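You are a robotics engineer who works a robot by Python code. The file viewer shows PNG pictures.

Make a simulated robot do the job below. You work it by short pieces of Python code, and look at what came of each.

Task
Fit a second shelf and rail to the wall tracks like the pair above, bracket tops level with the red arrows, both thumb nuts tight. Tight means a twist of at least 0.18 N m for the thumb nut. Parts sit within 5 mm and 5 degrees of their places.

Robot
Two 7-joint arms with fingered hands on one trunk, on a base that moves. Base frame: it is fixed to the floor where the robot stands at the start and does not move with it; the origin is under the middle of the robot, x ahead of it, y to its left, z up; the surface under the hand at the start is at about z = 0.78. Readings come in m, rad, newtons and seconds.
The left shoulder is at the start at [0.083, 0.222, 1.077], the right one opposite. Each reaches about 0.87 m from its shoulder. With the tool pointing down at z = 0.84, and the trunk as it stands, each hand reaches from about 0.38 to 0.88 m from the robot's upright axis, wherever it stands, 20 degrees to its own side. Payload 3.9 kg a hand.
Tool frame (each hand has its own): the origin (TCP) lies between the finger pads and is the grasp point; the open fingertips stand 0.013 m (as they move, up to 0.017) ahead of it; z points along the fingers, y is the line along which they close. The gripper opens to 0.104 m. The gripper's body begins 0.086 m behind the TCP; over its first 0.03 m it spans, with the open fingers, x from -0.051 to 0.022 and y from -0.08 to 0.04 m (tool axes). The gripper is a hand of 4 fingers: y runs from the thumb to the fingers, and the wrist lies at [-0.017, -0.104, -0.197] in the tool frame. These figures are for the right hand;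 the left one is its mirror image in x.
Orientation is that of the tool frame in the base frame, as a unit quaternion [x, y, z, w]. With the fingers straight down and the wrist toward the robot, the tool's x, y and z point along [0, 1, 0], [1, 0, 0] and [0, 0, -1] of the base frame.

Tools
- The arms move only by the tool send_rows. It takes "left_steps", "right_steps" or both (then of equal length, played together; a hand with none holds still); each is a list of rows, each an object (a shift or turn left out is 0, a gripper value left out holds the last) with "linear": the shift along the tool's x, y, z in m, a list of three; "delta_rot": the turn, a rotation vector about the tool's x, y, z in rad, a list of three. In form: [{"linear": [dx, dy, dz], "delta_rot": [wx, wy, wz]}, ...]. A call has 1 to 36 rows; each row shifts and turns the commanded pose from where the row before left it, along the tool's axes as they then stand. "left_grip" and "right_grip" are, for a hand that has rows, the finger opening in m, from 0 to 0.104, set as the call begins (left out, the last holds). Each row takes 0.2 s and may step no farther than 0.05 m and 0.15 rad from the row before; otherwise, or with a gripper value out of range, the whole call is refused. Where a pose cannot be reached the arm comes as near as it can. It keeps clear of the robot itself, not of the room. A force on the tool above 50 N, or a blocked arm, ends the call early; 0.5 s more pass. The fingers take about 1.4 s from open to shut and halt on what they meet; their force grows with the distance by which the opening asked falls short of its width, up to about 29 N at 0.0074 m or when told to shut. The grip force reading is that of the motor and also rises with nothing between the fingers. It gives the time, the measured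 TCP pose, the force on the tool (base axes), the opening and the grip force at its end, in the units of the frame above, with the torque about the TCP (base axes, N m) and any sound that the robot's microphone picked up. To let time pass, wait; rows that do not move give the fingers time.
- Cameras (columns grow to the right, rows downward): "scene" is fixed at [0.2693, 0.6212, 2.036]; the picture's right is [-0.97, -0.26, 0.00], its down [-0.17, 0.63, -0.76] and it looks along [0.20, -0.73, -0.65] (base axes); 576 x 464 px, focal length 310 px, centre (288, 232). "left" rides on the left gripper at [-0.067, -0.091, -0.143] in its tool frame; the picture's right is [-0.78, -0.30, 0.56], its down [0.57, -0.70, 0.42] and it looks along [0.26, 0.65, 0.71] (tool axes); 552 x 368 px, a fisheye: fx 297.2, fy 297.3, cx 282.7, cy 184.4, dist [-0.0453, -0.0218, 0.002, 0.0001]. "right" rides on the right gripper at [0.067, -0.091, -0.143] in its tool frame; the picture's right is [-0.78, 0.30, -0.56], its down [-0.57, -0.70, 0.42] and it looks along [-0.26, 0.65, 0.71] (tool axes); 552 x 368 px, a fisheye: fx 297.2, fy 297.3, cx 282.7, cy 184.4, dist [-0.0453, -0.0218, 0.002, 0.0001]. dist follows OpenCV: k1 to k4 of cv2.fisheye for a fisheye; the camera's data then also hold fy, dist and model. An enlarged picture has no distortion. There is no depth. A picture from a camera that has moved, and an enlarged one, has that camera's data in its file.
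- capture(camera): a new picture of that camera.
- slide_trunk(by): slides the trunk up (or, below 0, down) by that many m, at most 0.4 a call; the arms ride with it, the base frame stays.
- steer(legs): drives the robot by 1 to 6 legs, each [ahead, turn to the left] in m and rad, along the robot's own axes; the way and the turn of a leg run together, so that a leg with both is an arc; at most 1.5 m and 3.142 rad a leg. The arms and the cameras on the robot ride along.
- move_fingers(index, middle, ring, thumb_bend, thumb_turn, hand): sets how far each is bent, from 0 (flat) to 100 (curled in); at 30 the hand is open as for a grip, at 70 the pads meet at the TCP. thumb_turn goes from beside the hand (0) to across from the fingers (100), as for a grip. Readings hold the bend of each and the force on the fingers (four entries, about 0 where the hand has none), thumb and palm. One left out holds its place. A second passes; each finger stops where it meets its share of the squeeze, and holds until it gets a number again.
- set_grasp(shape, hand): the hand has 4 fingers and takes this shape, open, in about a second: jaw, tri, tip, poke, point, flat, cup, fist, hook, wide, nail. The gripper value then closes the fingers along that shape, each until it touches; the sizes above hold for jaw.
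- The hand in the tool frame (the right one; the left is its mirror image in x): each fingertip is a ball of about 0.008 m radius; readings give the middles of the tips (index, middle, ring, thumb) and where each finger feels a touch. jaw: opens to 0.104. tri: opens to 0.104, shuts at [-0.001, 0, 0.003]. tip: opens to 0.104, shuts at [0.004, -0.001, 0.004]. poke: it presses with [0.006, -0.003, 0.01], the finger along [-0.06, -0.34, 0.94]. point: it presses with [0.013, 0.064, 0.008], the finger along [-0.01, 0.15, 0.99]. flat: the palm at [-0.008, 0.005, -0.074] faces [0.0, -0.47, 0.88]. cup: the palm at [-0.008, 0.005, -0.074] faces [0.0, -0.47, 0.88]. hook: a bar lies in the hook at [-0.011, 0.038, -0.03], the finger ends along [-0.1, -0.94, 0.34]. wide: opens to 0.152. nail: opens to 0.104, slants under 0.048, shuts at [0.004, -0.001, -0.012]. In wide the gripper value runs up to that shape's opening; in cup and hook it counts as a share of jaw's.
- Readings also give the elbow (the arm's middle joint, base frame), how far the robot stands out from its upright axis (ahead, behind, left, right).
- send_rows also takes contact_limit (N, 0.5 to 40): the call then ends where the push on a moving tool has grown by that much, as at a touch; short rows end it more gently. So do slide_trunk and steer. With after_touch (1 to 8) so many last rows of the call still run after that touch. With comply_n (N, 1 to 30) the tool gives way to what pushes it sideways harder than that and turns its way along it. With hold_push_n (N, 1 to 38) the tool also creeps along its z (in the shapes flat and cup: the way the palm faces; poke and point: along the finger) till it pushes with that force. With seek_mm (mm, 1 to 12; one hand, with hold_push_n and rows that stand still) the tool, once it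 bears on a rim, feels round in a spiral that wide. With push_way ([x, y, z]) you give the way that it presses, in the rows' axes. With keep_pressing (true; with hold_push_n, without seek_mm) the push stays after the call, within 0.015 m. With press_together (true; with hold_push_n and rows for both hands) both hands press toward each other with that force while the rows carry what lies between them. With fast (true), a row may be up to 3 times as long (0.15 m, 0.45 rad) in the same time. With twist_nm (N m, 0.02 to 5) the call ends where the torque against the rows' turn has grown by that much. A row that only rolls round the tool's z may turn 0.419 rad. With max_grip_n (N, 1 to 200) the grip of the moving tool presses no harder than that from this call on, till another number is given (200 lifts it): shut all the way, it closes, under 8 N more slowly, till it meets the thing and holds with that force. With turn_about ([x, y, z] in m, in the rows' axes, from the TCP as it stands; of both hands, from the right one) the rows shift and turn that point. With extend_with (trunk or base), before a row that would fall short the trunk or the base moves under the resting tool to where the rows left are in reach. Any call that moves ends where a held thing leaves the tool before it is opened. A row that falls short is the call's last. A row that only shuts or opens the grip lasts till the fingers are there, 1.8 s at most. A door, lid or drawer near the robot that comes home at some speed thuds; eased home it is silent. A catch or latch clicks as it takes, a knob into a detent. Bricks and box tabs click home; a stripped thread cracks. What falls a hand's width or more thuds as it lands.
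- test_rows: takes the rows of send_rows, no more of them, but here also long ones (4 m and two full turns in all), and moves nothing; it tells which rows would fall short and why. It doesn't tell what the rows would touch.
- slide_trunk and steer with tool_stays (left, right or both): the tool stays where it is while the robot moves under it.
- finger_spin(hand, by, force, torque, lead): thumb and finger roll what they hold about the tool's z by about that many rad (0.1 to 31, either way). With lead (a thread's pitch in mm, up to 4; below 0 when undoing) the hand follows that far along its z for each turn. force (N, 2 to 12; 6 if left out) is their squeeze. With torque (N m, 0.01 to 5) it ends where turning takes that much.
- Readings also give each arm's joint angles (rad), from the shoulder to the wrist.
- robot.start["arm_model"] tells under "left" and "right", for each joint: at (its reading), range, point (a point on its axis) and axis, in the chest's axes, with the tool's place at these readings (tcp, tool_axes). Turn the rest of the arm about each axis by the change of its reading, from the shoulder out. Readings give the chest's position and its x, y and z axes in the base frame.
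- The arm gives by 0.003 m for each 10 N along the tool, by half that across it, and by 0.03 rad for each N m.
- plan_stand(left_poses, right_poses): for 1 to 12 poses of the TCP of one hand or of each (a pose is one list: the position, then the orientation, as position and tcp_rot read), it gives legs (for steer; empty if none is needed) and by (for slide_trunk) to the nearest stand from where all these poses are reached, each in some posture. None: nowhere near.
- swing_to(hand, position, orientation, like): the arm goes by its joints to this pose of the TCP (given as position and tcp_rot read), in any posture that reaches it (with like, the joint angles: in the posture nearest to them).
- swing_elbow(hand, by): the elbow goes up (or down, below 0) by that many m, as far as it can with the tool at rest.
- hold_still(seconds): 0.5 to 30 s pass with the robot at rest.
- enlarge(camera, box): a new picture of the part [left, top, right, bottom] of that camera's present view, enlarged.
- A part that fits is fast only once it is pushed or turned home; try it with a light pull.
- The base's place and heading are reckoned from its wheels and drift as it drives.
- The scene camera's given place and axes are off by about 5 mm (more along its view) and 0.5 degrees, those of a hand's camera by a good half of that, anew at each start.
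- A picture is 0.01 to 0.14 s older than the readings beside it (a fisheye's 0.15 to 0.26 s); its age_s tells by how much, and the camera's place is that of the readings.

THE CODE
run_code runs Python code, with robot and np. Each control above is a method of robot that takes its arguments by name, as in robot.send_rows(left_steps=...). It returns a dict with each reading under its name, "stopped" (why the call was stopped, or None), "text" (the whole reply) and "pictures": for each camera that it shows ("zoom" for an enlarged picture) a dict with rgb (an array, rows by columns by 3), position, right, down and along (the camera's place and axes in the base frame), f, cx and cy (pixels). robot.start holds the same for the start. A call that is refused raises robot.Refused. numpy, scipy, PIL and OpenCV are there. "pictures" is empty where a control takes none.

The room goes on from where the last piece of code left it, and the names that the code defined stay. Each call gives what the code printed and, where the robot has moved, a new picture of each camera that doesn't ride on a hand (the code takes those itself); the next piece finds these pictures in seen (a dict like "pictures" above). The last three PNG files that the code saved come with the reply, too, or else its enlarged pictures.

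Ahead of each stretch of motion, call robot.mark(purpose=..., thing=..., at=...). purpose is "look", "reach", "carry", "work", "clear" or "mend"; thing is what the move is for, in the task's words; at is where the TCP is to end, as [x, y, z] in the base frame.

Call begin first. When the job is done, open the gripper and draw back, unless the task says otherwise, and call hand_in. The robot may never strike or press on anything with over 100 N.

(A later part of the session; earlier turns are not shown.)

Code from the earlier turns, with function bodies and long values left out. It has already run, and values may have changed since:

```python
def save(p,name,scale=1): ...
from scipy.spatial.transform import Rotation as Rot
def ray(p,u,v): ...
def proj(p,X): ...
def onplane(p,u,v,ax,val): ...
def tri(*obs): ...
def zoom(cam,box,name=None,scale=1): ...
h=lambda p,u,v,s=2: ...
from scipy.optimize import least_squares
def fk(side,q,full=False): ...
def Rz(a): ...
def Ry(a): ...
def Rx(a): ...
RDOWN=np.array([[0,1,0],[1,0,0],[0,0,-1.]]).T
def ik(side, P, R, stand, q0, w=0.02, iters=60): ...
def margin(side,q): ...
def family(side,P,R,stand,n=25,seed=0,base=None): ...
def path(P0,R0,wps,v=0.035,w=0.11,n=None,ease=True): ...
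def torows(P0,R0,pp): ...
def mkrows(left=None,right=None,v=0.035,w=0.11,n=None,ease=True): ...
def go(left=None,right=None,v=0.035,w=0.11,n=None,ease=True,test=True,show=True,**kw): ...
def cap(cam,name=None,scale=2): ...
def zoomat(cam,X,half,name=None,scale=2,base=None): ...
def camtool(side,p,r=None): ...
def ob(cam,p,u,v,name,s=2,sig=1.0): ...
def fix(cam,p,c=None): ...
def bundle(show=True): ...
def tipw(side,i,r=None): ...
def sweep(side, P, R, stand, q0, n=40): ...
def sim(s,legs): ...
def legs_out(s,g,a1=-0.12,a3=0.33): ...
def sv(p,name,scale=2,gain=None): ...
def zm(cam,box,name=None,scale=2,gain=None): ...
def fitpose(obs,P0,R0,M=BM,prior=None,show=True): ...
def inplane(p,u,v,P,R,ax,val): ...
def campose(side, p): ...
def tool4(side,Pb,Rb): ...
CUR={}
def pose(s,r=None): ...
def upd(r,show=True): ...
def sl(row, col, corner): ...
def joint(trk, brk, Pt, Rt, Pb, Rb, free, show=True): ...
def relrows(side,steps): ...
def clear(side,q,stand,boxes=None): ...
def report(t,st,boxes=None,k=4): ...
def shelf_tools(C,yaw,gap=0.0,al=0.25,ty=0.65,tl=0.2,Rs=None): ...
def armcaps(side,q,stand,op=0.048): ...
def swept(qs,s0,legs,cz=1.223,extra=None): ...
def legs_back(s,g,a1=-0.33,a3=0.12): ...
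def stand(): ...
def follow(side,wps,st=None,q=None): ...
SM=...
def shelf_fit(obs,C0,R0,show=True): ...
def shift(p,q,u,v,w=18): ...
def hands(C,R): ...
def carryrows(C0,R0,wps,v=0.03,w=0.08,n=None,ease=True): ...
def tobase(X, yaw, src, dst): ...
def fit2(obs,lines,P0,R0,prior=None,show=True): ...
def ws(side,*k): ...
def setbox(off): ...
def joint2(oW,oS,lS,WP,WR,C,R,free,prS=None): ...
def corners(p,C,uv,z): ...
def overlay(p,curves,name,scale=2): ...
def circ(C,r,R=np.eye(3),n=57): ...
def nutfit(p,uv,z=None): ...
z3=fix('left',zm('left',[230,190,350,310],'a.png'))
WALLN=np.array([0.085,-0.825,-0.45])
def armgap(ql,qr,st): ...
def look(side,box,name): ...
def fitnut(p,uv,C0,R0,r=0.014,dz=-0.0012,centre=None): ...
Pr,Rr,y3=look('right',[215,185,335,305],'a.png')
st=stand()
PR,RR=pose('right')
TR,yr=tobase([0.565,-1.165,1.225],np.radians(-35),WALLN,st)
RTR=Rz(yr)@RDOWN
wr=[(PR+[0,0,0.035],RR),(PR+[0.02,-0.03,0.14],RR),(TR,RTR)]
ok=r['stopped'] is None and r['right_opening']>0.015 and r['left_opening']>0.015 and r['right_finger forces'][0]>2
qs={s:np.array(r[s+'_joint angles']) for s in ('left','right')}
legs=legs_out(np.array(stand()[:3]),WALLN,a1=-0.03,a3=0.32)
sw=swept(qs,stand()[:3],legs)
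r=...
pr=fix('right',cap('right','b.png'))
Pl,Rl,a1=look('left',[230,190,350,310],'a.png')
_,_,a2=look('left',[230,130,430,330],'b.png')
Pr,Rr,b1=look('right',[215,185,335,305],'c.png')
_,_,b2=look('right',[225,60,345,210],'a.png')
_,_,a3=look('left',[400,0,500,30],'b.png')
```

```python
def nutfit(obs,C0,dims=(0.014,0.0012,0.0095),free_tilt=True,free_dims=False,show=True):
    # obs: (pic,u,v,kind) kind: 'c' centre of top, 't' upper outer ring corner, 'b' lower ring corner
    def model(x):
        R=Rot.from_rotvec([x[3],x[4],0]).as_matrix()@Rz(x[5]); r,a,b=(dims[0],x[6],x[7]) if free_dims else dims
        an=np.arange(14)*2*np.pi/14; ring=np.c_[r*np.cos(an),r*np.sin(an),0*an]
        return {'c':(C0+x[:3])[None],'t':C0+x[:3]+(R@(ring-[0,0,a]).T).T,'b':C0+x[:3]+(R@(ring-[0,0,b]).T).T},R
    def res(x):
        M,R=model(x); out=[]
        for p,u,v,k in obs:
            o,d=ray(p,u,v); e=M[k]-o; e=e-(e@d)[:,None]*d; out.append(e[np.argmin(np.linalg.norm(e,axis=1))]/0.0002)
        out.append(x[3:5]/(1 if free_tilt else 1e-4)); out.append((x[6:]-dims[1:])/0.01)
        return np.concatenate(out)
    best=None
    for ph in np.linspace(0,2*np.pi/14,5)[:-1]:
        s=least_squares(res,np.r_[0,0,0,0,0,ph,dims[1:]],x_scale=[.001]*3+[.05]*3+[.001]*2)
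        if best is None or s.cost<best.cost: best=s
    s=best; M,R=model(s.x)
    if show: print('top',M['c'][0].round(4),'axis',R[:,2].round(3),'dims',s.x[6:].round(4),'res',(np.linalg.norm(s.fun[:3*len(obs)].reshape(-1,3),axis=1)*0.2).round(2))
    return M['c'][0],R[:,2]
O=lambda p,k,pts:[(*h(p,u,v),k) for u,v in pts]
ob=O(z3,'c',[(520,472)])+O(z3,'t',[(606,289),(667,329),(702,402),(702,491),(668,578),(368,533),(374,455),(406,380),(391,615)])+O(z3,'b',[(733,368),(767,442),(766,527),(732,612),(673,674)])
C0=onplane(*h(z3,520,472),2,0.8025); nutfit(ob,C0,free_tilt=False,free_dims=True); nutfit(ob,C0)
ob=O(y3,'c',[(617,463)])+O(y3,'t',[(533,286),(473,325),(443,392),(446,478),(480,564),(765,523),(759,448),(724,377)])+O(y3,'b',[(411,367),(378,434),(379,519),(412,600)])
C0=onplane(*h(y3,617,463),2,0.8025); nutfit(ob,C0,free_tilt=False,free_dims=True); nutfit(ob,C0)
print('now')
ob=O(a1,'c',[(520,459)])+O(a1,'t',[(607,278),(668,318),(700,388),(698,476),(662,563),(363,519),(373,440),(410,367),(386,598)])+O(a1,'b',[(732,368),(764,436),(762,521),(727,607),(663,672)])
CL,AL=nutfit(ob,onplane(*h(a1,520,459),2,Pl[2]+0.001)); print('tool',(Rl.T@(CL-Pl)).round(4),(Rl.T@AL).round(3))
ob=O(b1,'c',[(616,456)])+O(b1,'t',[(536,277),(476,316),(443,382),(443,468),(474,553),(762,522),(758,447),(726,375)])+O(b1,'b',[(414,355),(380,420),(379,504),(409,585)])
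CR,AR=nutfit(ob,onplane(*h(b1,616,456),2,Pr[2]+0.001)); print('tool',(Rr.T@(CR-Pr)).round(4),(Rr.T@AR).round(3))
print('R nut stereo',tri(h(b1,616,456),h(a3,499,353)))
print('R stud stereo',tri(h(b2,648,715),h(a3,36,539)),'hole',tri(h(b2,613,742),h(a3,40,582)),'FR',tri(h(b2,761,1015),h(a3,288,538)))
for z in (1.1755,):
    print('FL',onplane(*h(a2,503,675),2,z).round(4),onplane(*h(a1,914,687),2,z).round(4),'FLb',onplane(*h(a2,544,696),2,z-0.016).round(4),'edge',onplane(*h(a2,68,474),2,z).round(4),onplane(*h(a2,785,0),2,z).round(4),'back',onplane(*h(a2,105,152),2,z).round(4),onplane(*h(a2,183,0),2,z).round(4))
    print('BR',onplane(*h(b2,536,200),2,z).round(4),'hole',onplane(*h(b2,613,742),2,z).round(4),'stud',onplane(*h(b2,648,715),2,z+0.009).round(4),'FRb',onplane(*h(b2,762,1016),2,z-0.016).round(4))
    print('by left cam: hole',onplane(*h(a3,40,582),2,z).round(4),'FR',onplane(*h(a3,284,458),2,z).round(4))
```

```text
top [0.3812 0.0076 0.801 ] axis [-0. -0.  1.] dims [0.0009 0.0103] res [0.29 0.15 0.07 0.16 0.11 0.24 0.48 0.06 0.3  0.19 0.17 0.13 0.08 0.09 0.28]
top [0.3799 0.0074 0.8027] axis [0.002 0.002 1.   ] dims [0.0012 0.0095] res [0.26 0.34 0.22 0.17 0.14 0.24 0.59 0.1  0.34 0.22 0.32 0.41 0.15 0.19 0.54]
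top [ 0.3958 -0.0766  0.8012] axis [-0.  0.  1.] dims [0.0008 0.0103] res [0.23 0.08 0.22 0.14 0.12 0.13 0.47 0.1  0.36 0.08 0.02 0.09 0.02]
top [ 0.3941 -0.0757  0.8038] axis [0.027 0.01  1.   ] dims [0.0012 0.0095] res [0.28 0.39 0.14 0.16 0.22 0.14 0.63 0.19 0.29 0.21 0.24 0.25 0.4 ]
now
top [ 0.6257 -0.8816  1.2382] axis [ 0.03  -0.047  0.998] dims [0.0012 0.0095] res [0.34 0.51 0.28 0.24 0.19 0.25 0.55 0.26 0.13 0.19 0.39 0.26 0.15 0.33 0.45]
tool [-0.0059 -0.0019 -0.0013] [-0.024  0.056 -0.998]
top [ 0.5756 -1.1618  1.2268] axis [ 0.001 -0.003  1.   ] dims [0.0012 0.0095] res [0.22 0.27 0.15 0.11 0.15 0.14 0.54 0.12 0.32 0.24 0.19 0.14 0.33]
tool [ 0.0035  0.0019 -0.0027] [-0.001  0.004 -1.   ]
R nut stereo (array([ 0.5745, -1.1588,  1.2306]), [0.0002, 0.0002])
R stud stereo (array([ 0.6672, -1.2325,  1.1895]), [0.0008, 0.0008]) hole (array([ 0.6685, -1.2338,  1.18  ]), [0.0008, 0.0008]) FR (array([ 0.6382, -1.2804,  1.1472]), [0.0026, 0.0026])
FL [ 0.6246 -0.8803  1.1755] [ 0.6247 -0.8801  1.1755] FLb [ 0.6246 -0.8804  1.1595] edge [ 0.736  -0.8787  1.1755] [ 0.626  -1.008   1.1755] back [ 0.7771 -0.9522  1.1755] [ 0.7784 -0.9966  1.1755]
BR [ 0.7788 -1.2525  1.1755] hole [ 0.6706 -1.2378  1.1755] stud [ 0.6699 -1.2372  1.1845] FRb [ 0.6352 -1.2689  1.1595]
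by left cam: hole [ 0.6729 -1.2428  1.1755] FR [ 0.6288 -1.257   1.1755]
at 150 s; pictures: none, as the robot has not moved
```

```python
D=(0.014,0.0009,0.0103)
ob=O(z3,'c',[(520,472)])+O(z3,'t',[(606,289),(667,329),(702,402),(702,491),(668,578),(368,533),(374,455),(391,615)])+O(z3,'b',[(733,368),(767,442),(766,527),(732,612),(673,674)])
nutfit(ob,onplane(*h(z3,520,472),2,0.8025),D)
ob=O(y3,'c',[(617,463)])+O(y3,'t',[(533,286),(473,325),(443,392),(446,478),(480,564),(759,448),(724,377)])+O(y3,'b',[(411,367),(378,434),(379,519),(412,600)])
nutfit(ob,onplane(*h(y3,617,463),2,0.8025),D)
ob=O(a1,'c',[(520,459)])+O(a1,'t',[(607,278),(668,318),(700,388),(698,476),(662,563),(373,440),(410,367),(386,598)])+O(a1,'b',[(732,368),(764,436),(762,521),(727,607),(663,672)])
CL,AL=nutfit(ob,onplane(*h(a1,520,459),2,Pl[2]+0.001),D); print('tool',(Rl.T@(CL-Pl)).round(4),(Rl.T@AL).round(3))
ob=O(b1,'c',[(616,456)])+O(b1,'t',[(536,277),(476,316),(443,382),(443,468),(474,553),(758,447),(726,375)])+O(b1,'b',[(414,355),(380,420),(379,504),(409,585)])
CR,AR=nutfit(ob,onplane(*h(b1,616,456),2,Pr[2]+0.001),D); print('tool',(Rr.T@(CR-Pr)).round(4),(Rr.T@AR).round(3))
print('FR',onplane(*h(b2,762,1016),2,1.1755).round(4))
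print(proj(pr,[0.667,-0.895,1.1845]))
_,_,b3=look('right',[0,60,40,260],'a.png')
```

```text
top [0.3814 0.0076 0.8006] axis [-0.021  0.006  1.   ] dims [0.0009 0.0103] res [0.31 0.15 0.02 0.04 0.05 0.2  0.36 0.12 0.25 0.16 0.18 0.07 0.07 0.2 ]
top [ 0.3956 -0.0766  0.8014] axis [0.005 0.012 1.   ] dims [0.0009 0.0103] res [0.2  0.08 0.19 0.06 0.1  0.02 0.21 0.19 0.06 0.05 0.07 0.04]
top [ 0.6273 -0.8817  1.236 ] axis [ 0.013 -0.044  0.999] dims [0.0009 0.0103] res [0.27 0.24 0.03 0.05 0.06 0.19 0.27 0.11 0.09 0.06 0.03 0.1  0.07 0.18]
tool [-0.005  -0.0007  0.0009] [-0.032  0.041 -0.999]
top [ 0.5762 -1.1635  1.2243] axis [-0.015  0.015  1.   ] dims [0.0009 0.0103] res [0.2  0.15 0.19 0.08 0.07 0.04 0.11 0.25 0.08 0.08 0.13 0.12]
tool [ 0.0024  0.0034 -0.0002] [ 0.005 -0.02  -1.   ]
FR [ 0.6277 -1.2524  1.1755]
[-42.5198 124.4339]
at 150 s; pictures: a.png
```

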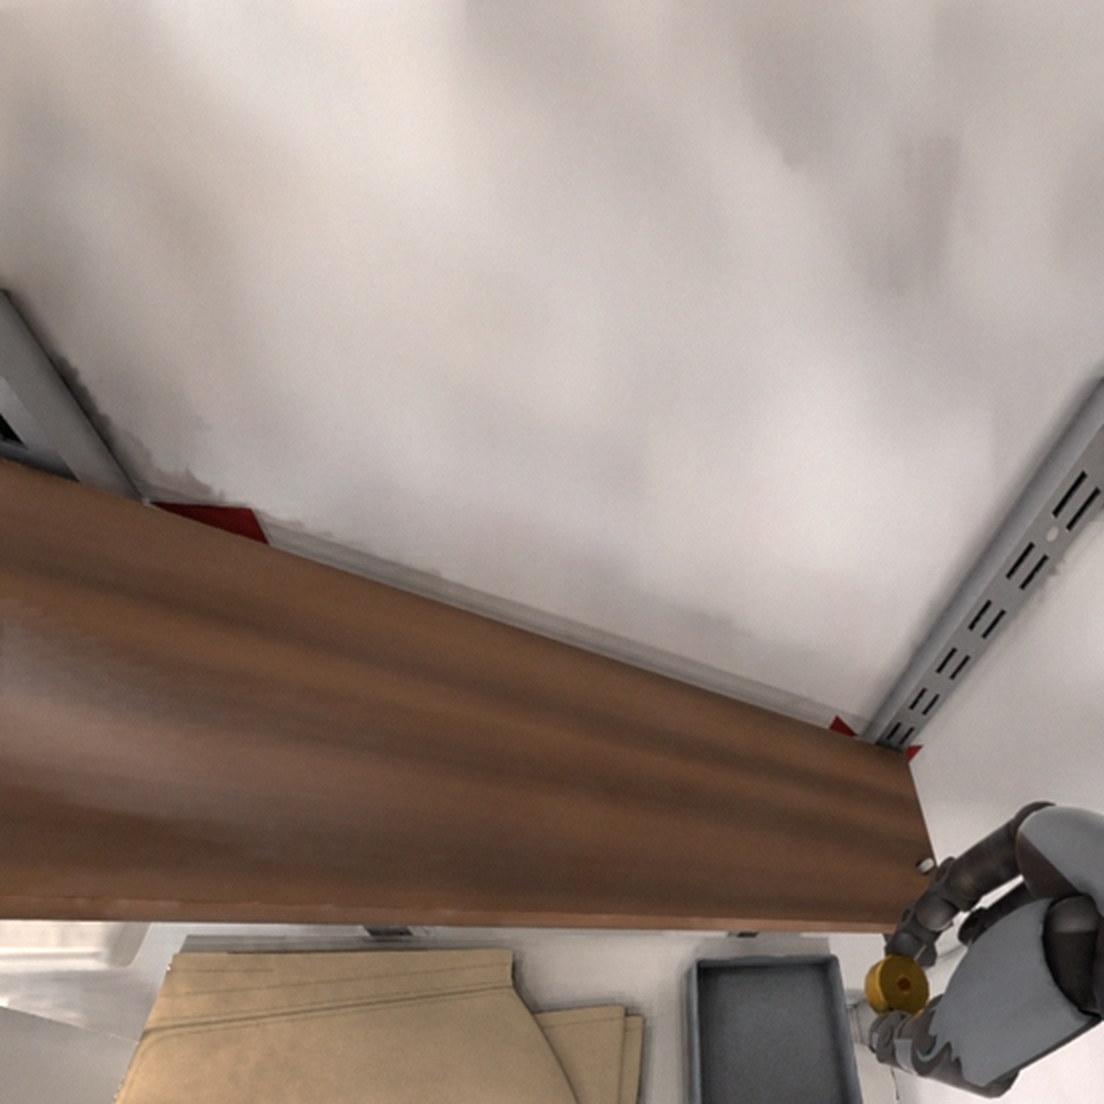

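```python
def level(R,ax):
    ax=np.array(ax,float); ax/=np.linalg.norm(ax); v=np.cross(ax,[0,0,1.]); return Rot.from_rotvec(v).as_matrix()@R
cl=Rl.T@(CL-Pl); cr=Rr.T@(CR-Pr)
RL2=level(Rl,[0.022,-0.046,1]); RR2=level(Rr,[-0.018,0.013,1])
SL=np.array([0.6664,-0.8953,1.1845]); SR=np.array([0.6699,-1.2372,1.1845])
GL=SL+[0,0,0.036]-RL2@cl; GRr=SR+[0,0,0.036]-RR2@cr
CUR['left']=(Pl,Rl); CUR['right']=(Pr,Rr)
setbox(np.array([0.006,0.017,0]))
wl=[(GL,RL2)]; wr=[(GRr,RR2)]
for s,w in (('left',wl),('right',wr)):
    q,ww=follow(s,w); print(s,q.round(2),clear(s,q,stand()))
robot.mark(purpose='carry',thing='thumb nuts',at=GL.round(3).tolist())
r=go(left=wl,right=wr,v=0.02)
Pl,Rl,a1=look('left',[250,200,370,320],'a.png')
Pr,Rr,b1=look('right',[195,195,315,315],'b.png')
```

```text
left [ 0.93  1.16 -0.31  2.17  1.25 -1.65  0.79] [(0.024, 'knuck', 'trkL'), (0.031, 'thumb', 'shelf'), (0.032, 'tips', 'shelf')]
right [ 1.7   0.9  -1.13  1.12 -1.86  1.45 -2.4 ] [(0.015, 'barrel', 'upBrR'), (0.02, 'fore', 'upBrR'), (0.028, 'barrel', 'upRail')]
stopped: None | clock 152.5 | base [0.0951, -0.8244, -0.45] chest [0.0925, -0.8229, 1.2183]
  left [0.6704, -0.8902, 1.2199] [0.898, 0.438, 0.0, 0.028] F [0.5, 0.3, -0.9] T [0.0, -0.01, 0.02] open 0.0205 gf 4.2 ff [4.1, 0.0, 0.1, 0.0, 4.0, 0.0]
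     q [0.923, 1.166, -0.311, 2.171, 1.243, -1.641, 0.787] elbow [0.5229, -0.5267, 1.2005]
  right [0.6625, -1.2353, 1.2212] [0.888, 0.46, -0.004, -0.009] F [-0.2, -0.4, 0.3] T [0.01, -0.01, 0.01] open 0.023 gf 10.1 ff [8.2, 0.0, 0.1, 0.0, 8.1, 0.1]
     q [1.7, 0.895, -1.133, 1.122, -1.861, 1.454, -2.396] elbow [0.2522, -1.2751, 1.3266]
  extra: ["left joints allow a turn about the tool's z of: [2.443, -2.793]", "right joints allow a turn about the tool's z of: [1.222, -0.524]"]
at 152 s; pictures: scene, a.png, b.png
```

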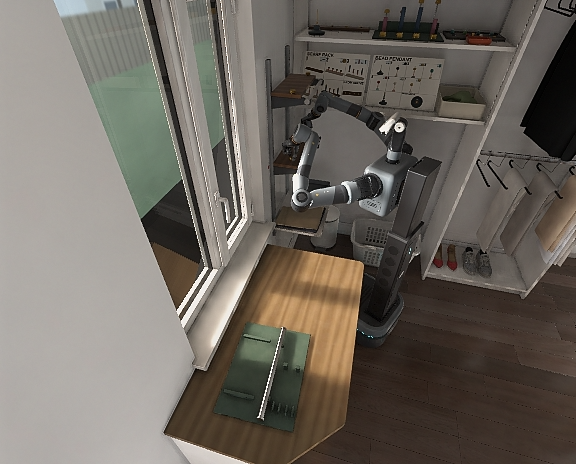

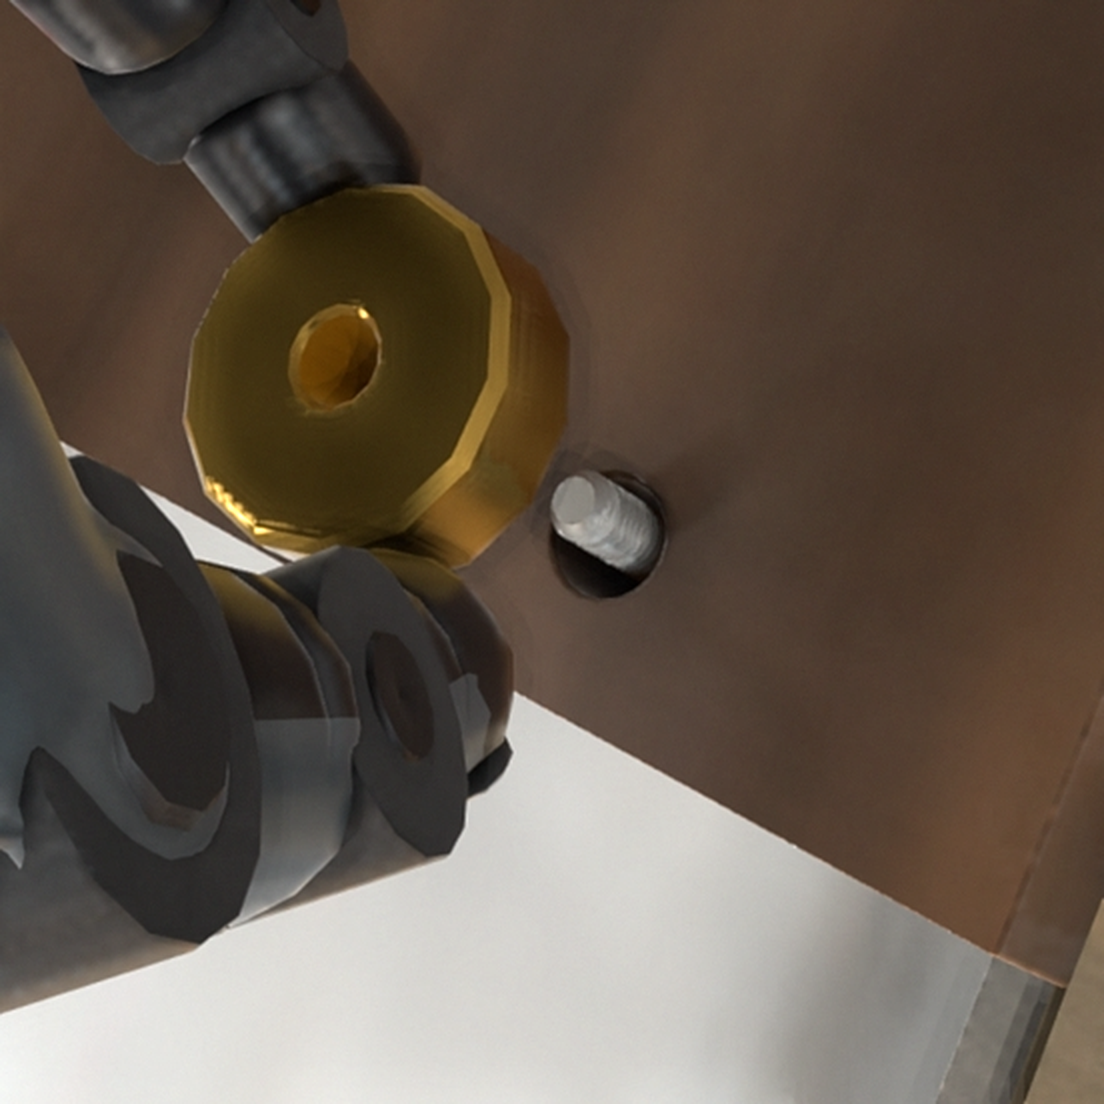

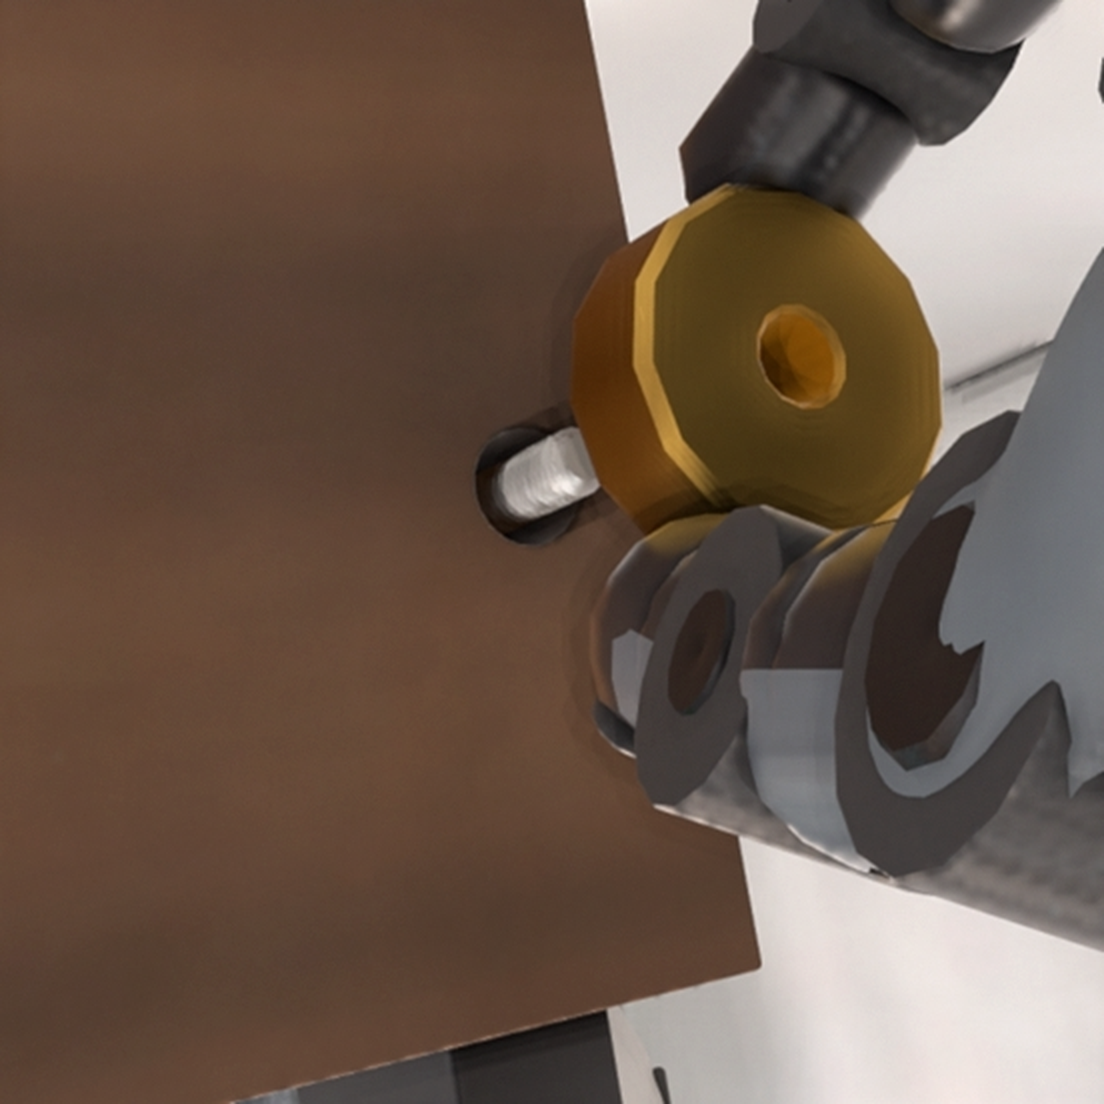

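```python
_,_,a2=look('left',[200,90,440,330],'a.png')
_,_,b2=look('right',[110,90,350,330],'b.png')
pl=fix('left',cap('left')); u,v=proj(pl,SR+[0,0,0.02]); print(u,v)
_,_,a3=look('left',[int(u-35),max(0,int(v-35)),int(u+35),max(4,int(v+35))],'c.png')
```

```text
416.86031803028004 -17.167522262101187
at 152 s; pictures: a.png, b.png, c.png
```

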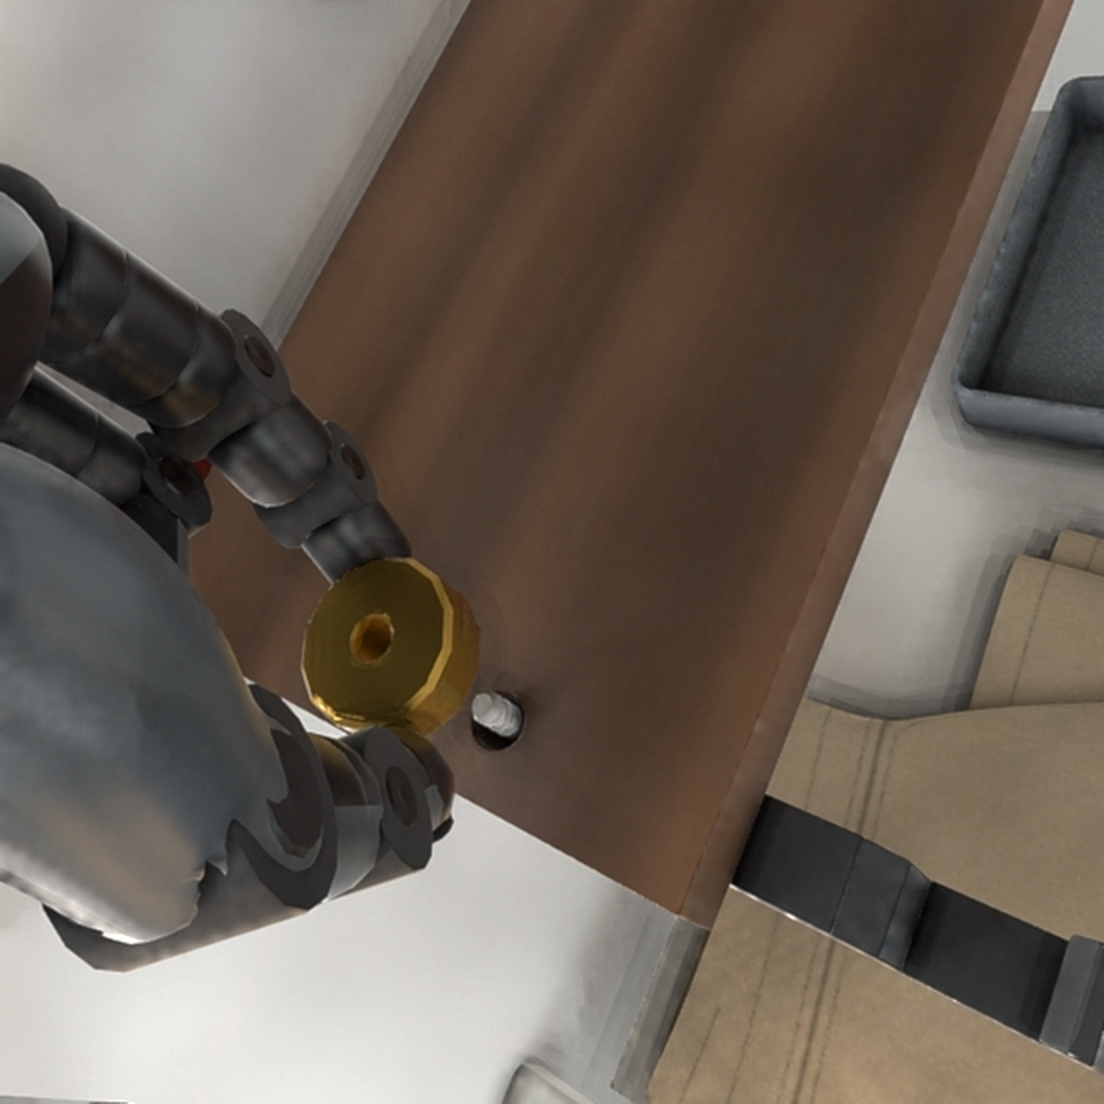

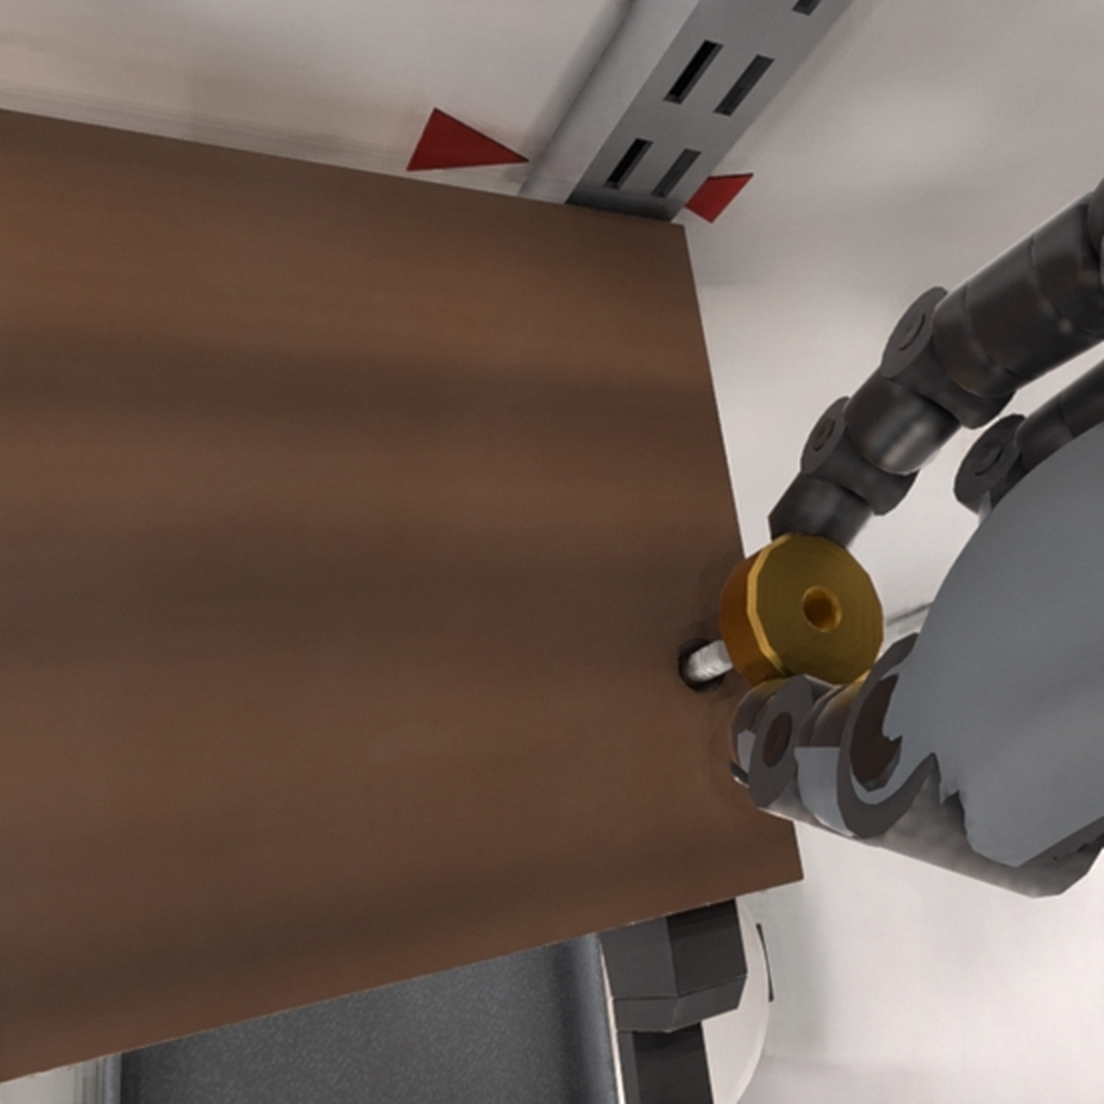

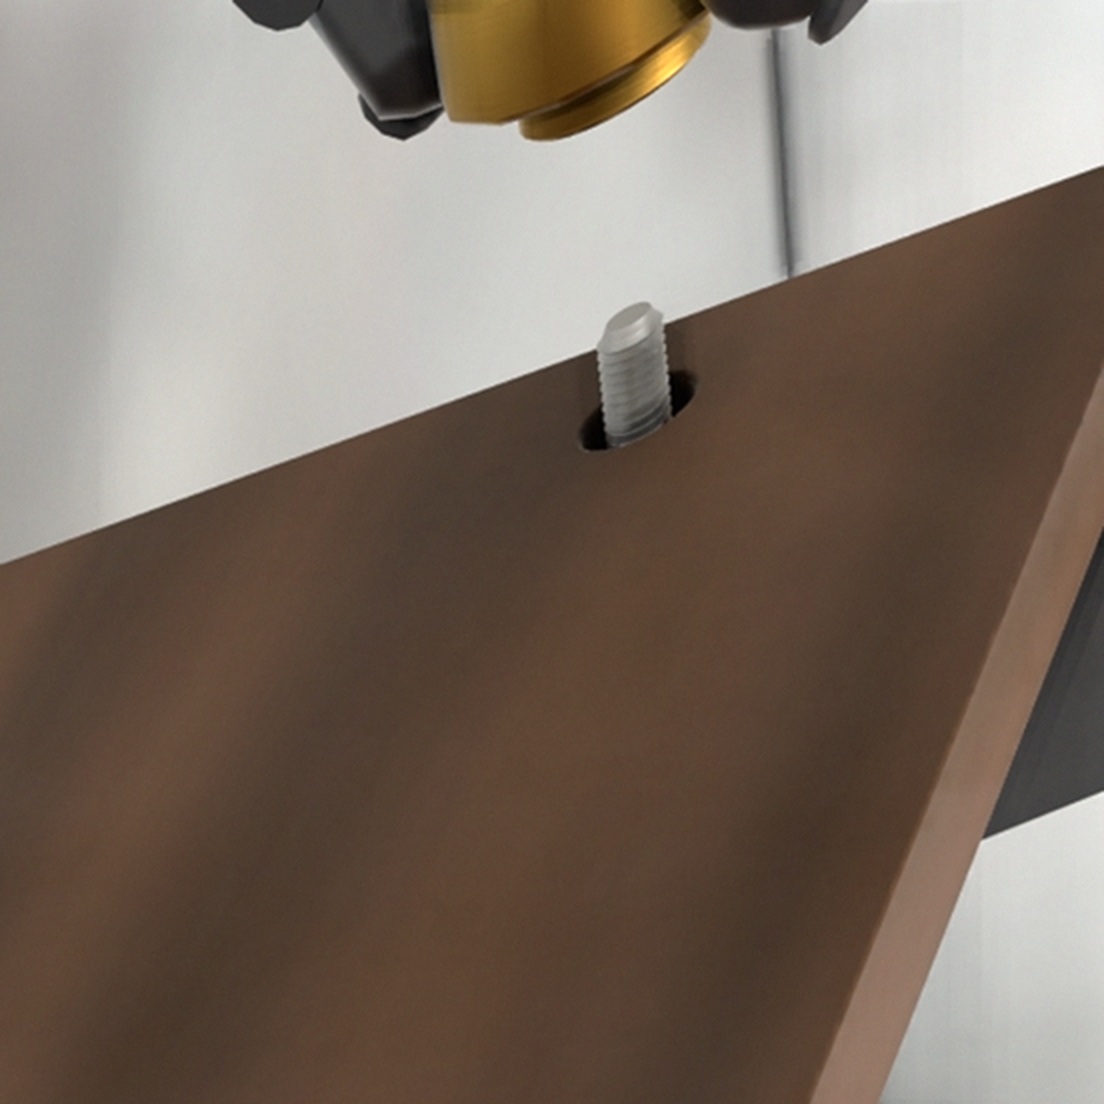

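```python
pr6=[0.01,0.01,0.01,0.004,0.004,0.03]
PS0=np.array([0.702,-1.066,1.1675])
obs=[(*h(a1,999,955),SM['FL']),(*h(a1,1064,988),SM['FLb']),(*h(a1,607,535),SM['hL']),(*h(a2,679,915),SM['FL'])]
ln=[(*h(a2,471,0),SM['BL'],[0,1,0]),(*h(a2,278,349),SM['BL'],[0,1,0]),(*h(a2,1042,5),SM['FL'],[0,1,0]),(*h(a2,1073,0),SM['FLb'],[0,1,0]),(*h(a2,247,679),SM['FL'],[1,0,0]),(*h(a1,62,441),SM['FL'],[1,0,0]),(*h(a1,514,690),SM['FL'],[1,0,0])]
PSL,RSL=fit2(obs,ln,PS0,np.eye(3),pr6)
zsl=(PSL+RSL@SM['hL'])[2]; print('shelf top at left hole',(PSL+RSL@SM['hL']).round(4))
SLm=onplane(*h(a1,573,498),2,zsl+0.009); print('stud L',SLm.round(4))
ob=O(a1,'c',[(335,358)])+O(a1,'t',[(420,185),(480,224),(511,294),(506,382),(469,469),(184,416),(193,342),(228,272),(204,494)])+O(a1,'b',[(541,276),(570,343),(567,425),(531,508),(466,568)])
CL,AL=nutfit(ob,onplane(*h(a1,335,358),2,Pl[2]+0.001),D); print('tool',(Rl.T@(CL-Pl)).round(4),(Rl.T@AL).round(3))
print('L offset stud-nutbottom',(SLm-(CL-0.016*AL)).round(4))
obs=[(*h(b1,761,967),SM['FR']),(*h(b2,803,879),SM['FR']),(*h(b2,684,225),SM['BR']),(*h(b1,528,486),SM['hR'])]
ln=[(*h(b2,0,109),SM['BR'],[0,1,0]),(*h(b2,0,1083),SM['FR'],[0,1,0]),(*h(b1,584,0),SM['FR'],[1,0,0])]
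PSR,RSR=fit2(obs,ln,PS0,np.eye(3),pr6)
zsr=(PSR+RSR@SM['hR'])[2]; print('shelf top at right hole',(PSR+RSR@SM['hR']).round(4))
ob=O(b1,'c',[(801,357)])+O(b1,'t',[(727,183),(667,221),(635,286),(634,371),(665,455),(942,424),(939,349),(909,280)])+O(b1,'b',[(606,260),(574,324),(572,406),(602,484)])
CR,AR=nutfit(ob,onplane(*h(b1,801,357),2,Pr[2]+0.001),D); print('tool',(Rr.T@(CR-Pr)).round(4),(Rr.T@AR).round(3))
# right stud: same offset from its hole as seen before
off=np.array([0.6699,-1.2372,1.1845])-np.array([0.6706,-1.2378,1.1755]); SRm=onplane(*h(b1,528,486),2,zsr)+off
print('stud R',SRm.round(4),'px',np.array(proj(b1,SRm))*2,'R offset',(SRm-(CR-0.016*AR)).round(4))
_,_,a4=look('left',[372,0,462,2],'a.png')
```

```text
res mm [0.3 0.3 0.3 0.2] [-0.2  0.3  0.3 -0.3  0.  -0.2 -0. ] sd [0.0005 0.0002 0.0008 0.0034 0.0038 0.0021] 
  -> [ 0.701  -1.0648  1.1684] [-0.0014 -0.0007  0.0094]
shelf top at left hole [ 0.6669 -0.8951  1.1762]
stud L [ 0.6661 -0.896   1.1852]
top [ 0.6664 -0.8952  1.2207] axis [-0.014 -0.     1.   ] dims [0.0009 0.0103] res [0.11 0.38 0.24 0.19 0.03 0.27 0.45 0.13 0.31 0.09 0.09 0.09 0.1  0.12 0.22]
tool [-0.0054 -0.0014 -0.0001] [-0.036  0.041 -0.998]
L offset stud-nutbottom [-0.0005 -0.0007 -0.0196]
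res mm [0.1 0.2 0.3 0.3] [ 0.2  0.2 -0.1] sd [0.0004 0.0004 0.0007 0.0036 0.0036 0.0025] 
  -> [ 0.7    -1.0647  1.1667] [-0.0012 -0.0016  0.0053]
shelf top at right hole [ 0.6684 -1.2349  1.1749]
top [ 0.6675 -1.2334  1.2206] axis [-0.005  0.001  1.   ] dims [0.0009 0.0103] res [0.08 0.28 0.15 0.1  0.05 0.13 0.27 0.05 0.39 0.06 0.03 0.13 0.1 ]
tool [ 0.0027  0.0028 -0.0011] [-0.    -0.025 -1.   ]
stud R [ 0.6681 -1.2343  1.1839] px [571.6186 469.0067] R offset [ 0.0004 -0.0008 -0.0208]
at 152 s; pictures: a.png
```

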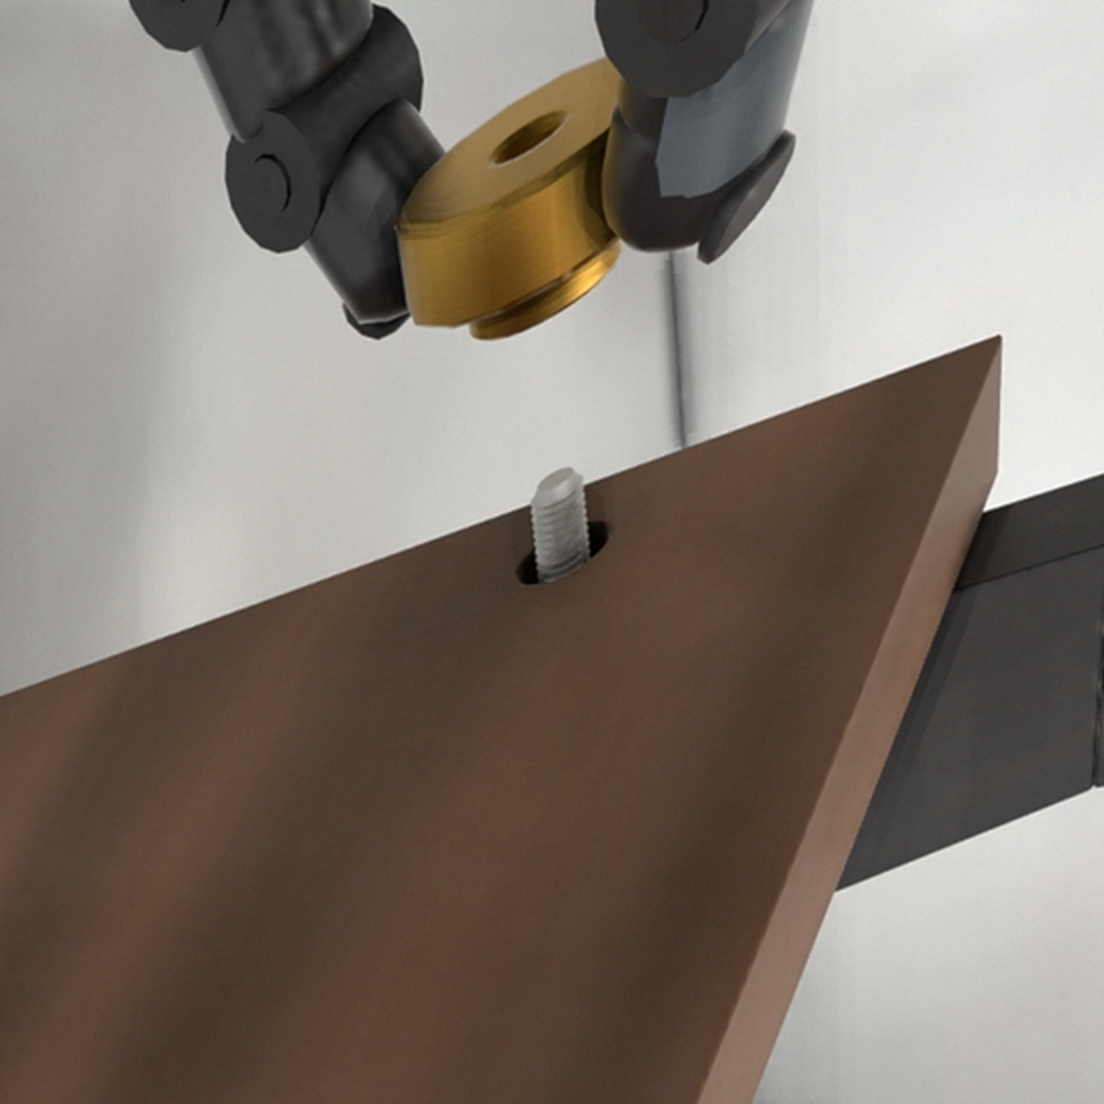

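```python
for nm,uv in (('nut top',(530,138)),('stud',(557,481)),('hole',(561.5,553)),('collar',(546,290))):
    print(nm,onplane(*h(a4,*uv),1,-1.2338).round(4))
print('FR',onplane(*h(a4,1000,336),1,-1.2338-0.015).round(4),onplane(*h(a4,998,470),1,-1.2338-0.015).round(4))
Cn=onplane(*h(a4,530,138),1,-1.2338)
overlay(a4,[(circ(Cn,0.0128),'red'),(circ(Cn-[0,0,0.0009],0.014),'blue'),(circ(Cn-[0,0,0.0103],0.014),'cyan'),(circ(Cn-[0,0,0.016],0.009),'white'),(np.array([Cn,Cn-[0,0,0.05]]),'red')],'a.png')
```

```text
nut top [ 0.6683 -1.2338  1.2257]
stud [ 0.6691 -1.2338  1.1884]
hole [ 0.6694 -1.2338  1.1796]
collar [ 0.6682 -1.2338  1.2099]
FR [ 0.6268 -1.2488  1.1794] [ 0.6265 -1.2488  1.1643]
at 152 s; pictures: a.png
```

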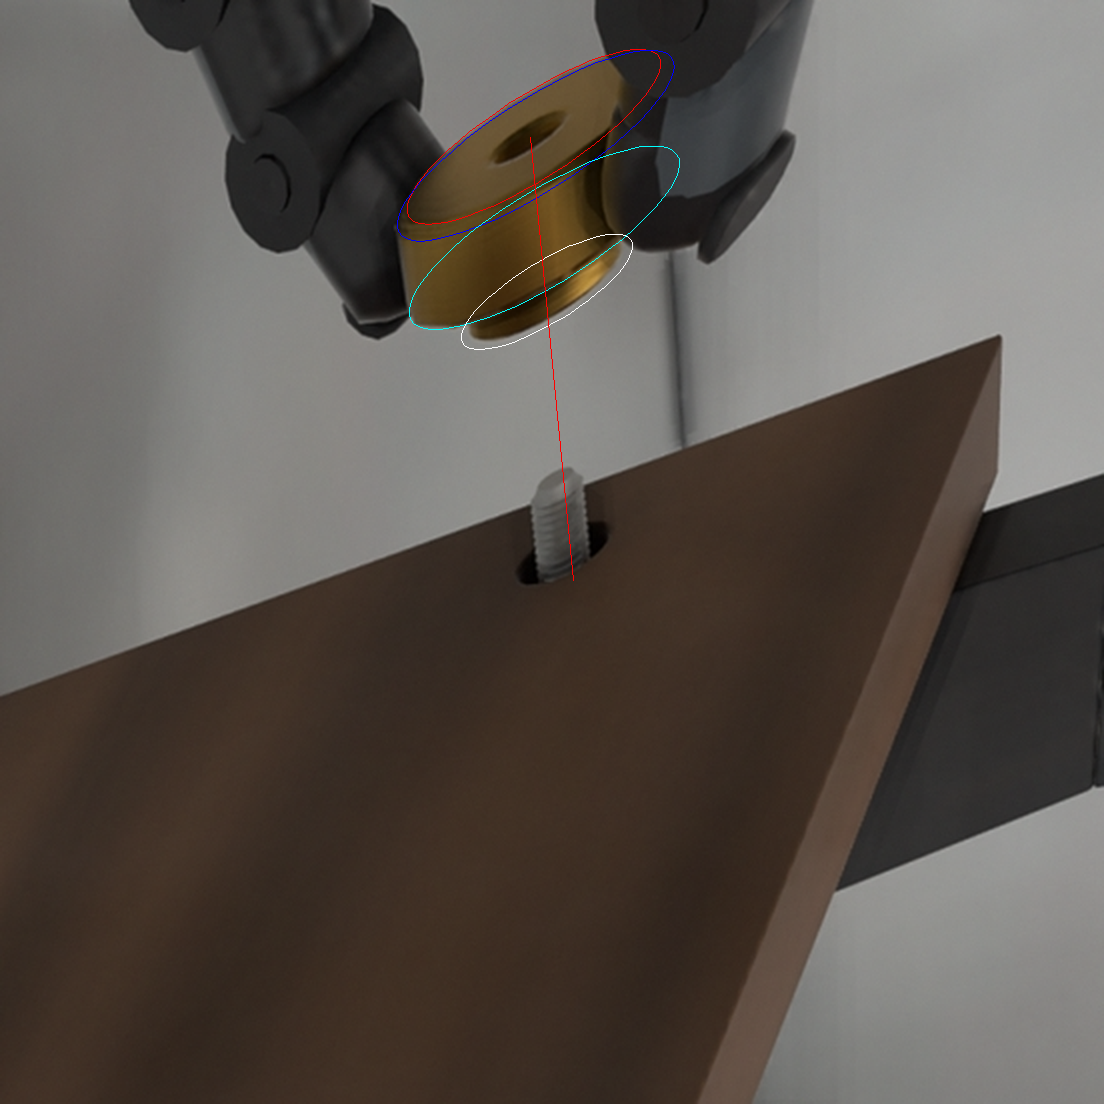

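```python
robot.mark(purpose='carry',thing='right thumb nut',at=[0.663,-1.236,1.199])
r=upd(robot.send_rows(right_steps=relrows('right',[[0.0003,-0.0004,-0.004],[0.0003,-0.0004,-0.006],[0,0,-0.005],[0,0,-0.0035]])))
Pr,Rr,b1=look('right',[195,195,315,315],'b.png')
_,_,a4=look('left',[382,0,452,2],'a.png')
_,_,b2=look('right',[110,90,350,330],'c.png')
```

```text
stopped: None | clock 153.5 | base [0.0951, -0.8244, -0.45] chest [0.0927, -0.8228, 1.2183]
  left [0.6704, -0.89, 1.2198] [0.898, 0.438, 0.0, 0.028] F [-0.1, 0.9, -0.6] T [-0.02, -0.01, 0.0] open 0.0205 gf 4.8 ff [3.9, 0.1, 0.0, 0.0, 4.0, 0.1]
     q [0.922, 1.168, -0.311, 2.171, 1.243, -1.641, 0.787] elbow [0.5229, -0.5267, 1.2005]
  right [0.6655, -1.2366, 1.2024] [0.888, 0.46, -0.003, -0.008] F [0.8, -0.4, -0.6] T [0.01, -0.03, -0.01] open 0.023 gf 10.4 ff [8.2, 0.1, 0.1, 0.1, 8.1, 0.0]
     q [1.672, 0.901, -1.141, 1.147, -1.869, 1.428, -2.377] elbow [0.2521, -1.2824, 1.318]
  extra: ["right joints allow a turn about the tool's z of: [1.222, -0.524]"]
at 154 s; pictures: scene, b.png, a.png, c.png
```

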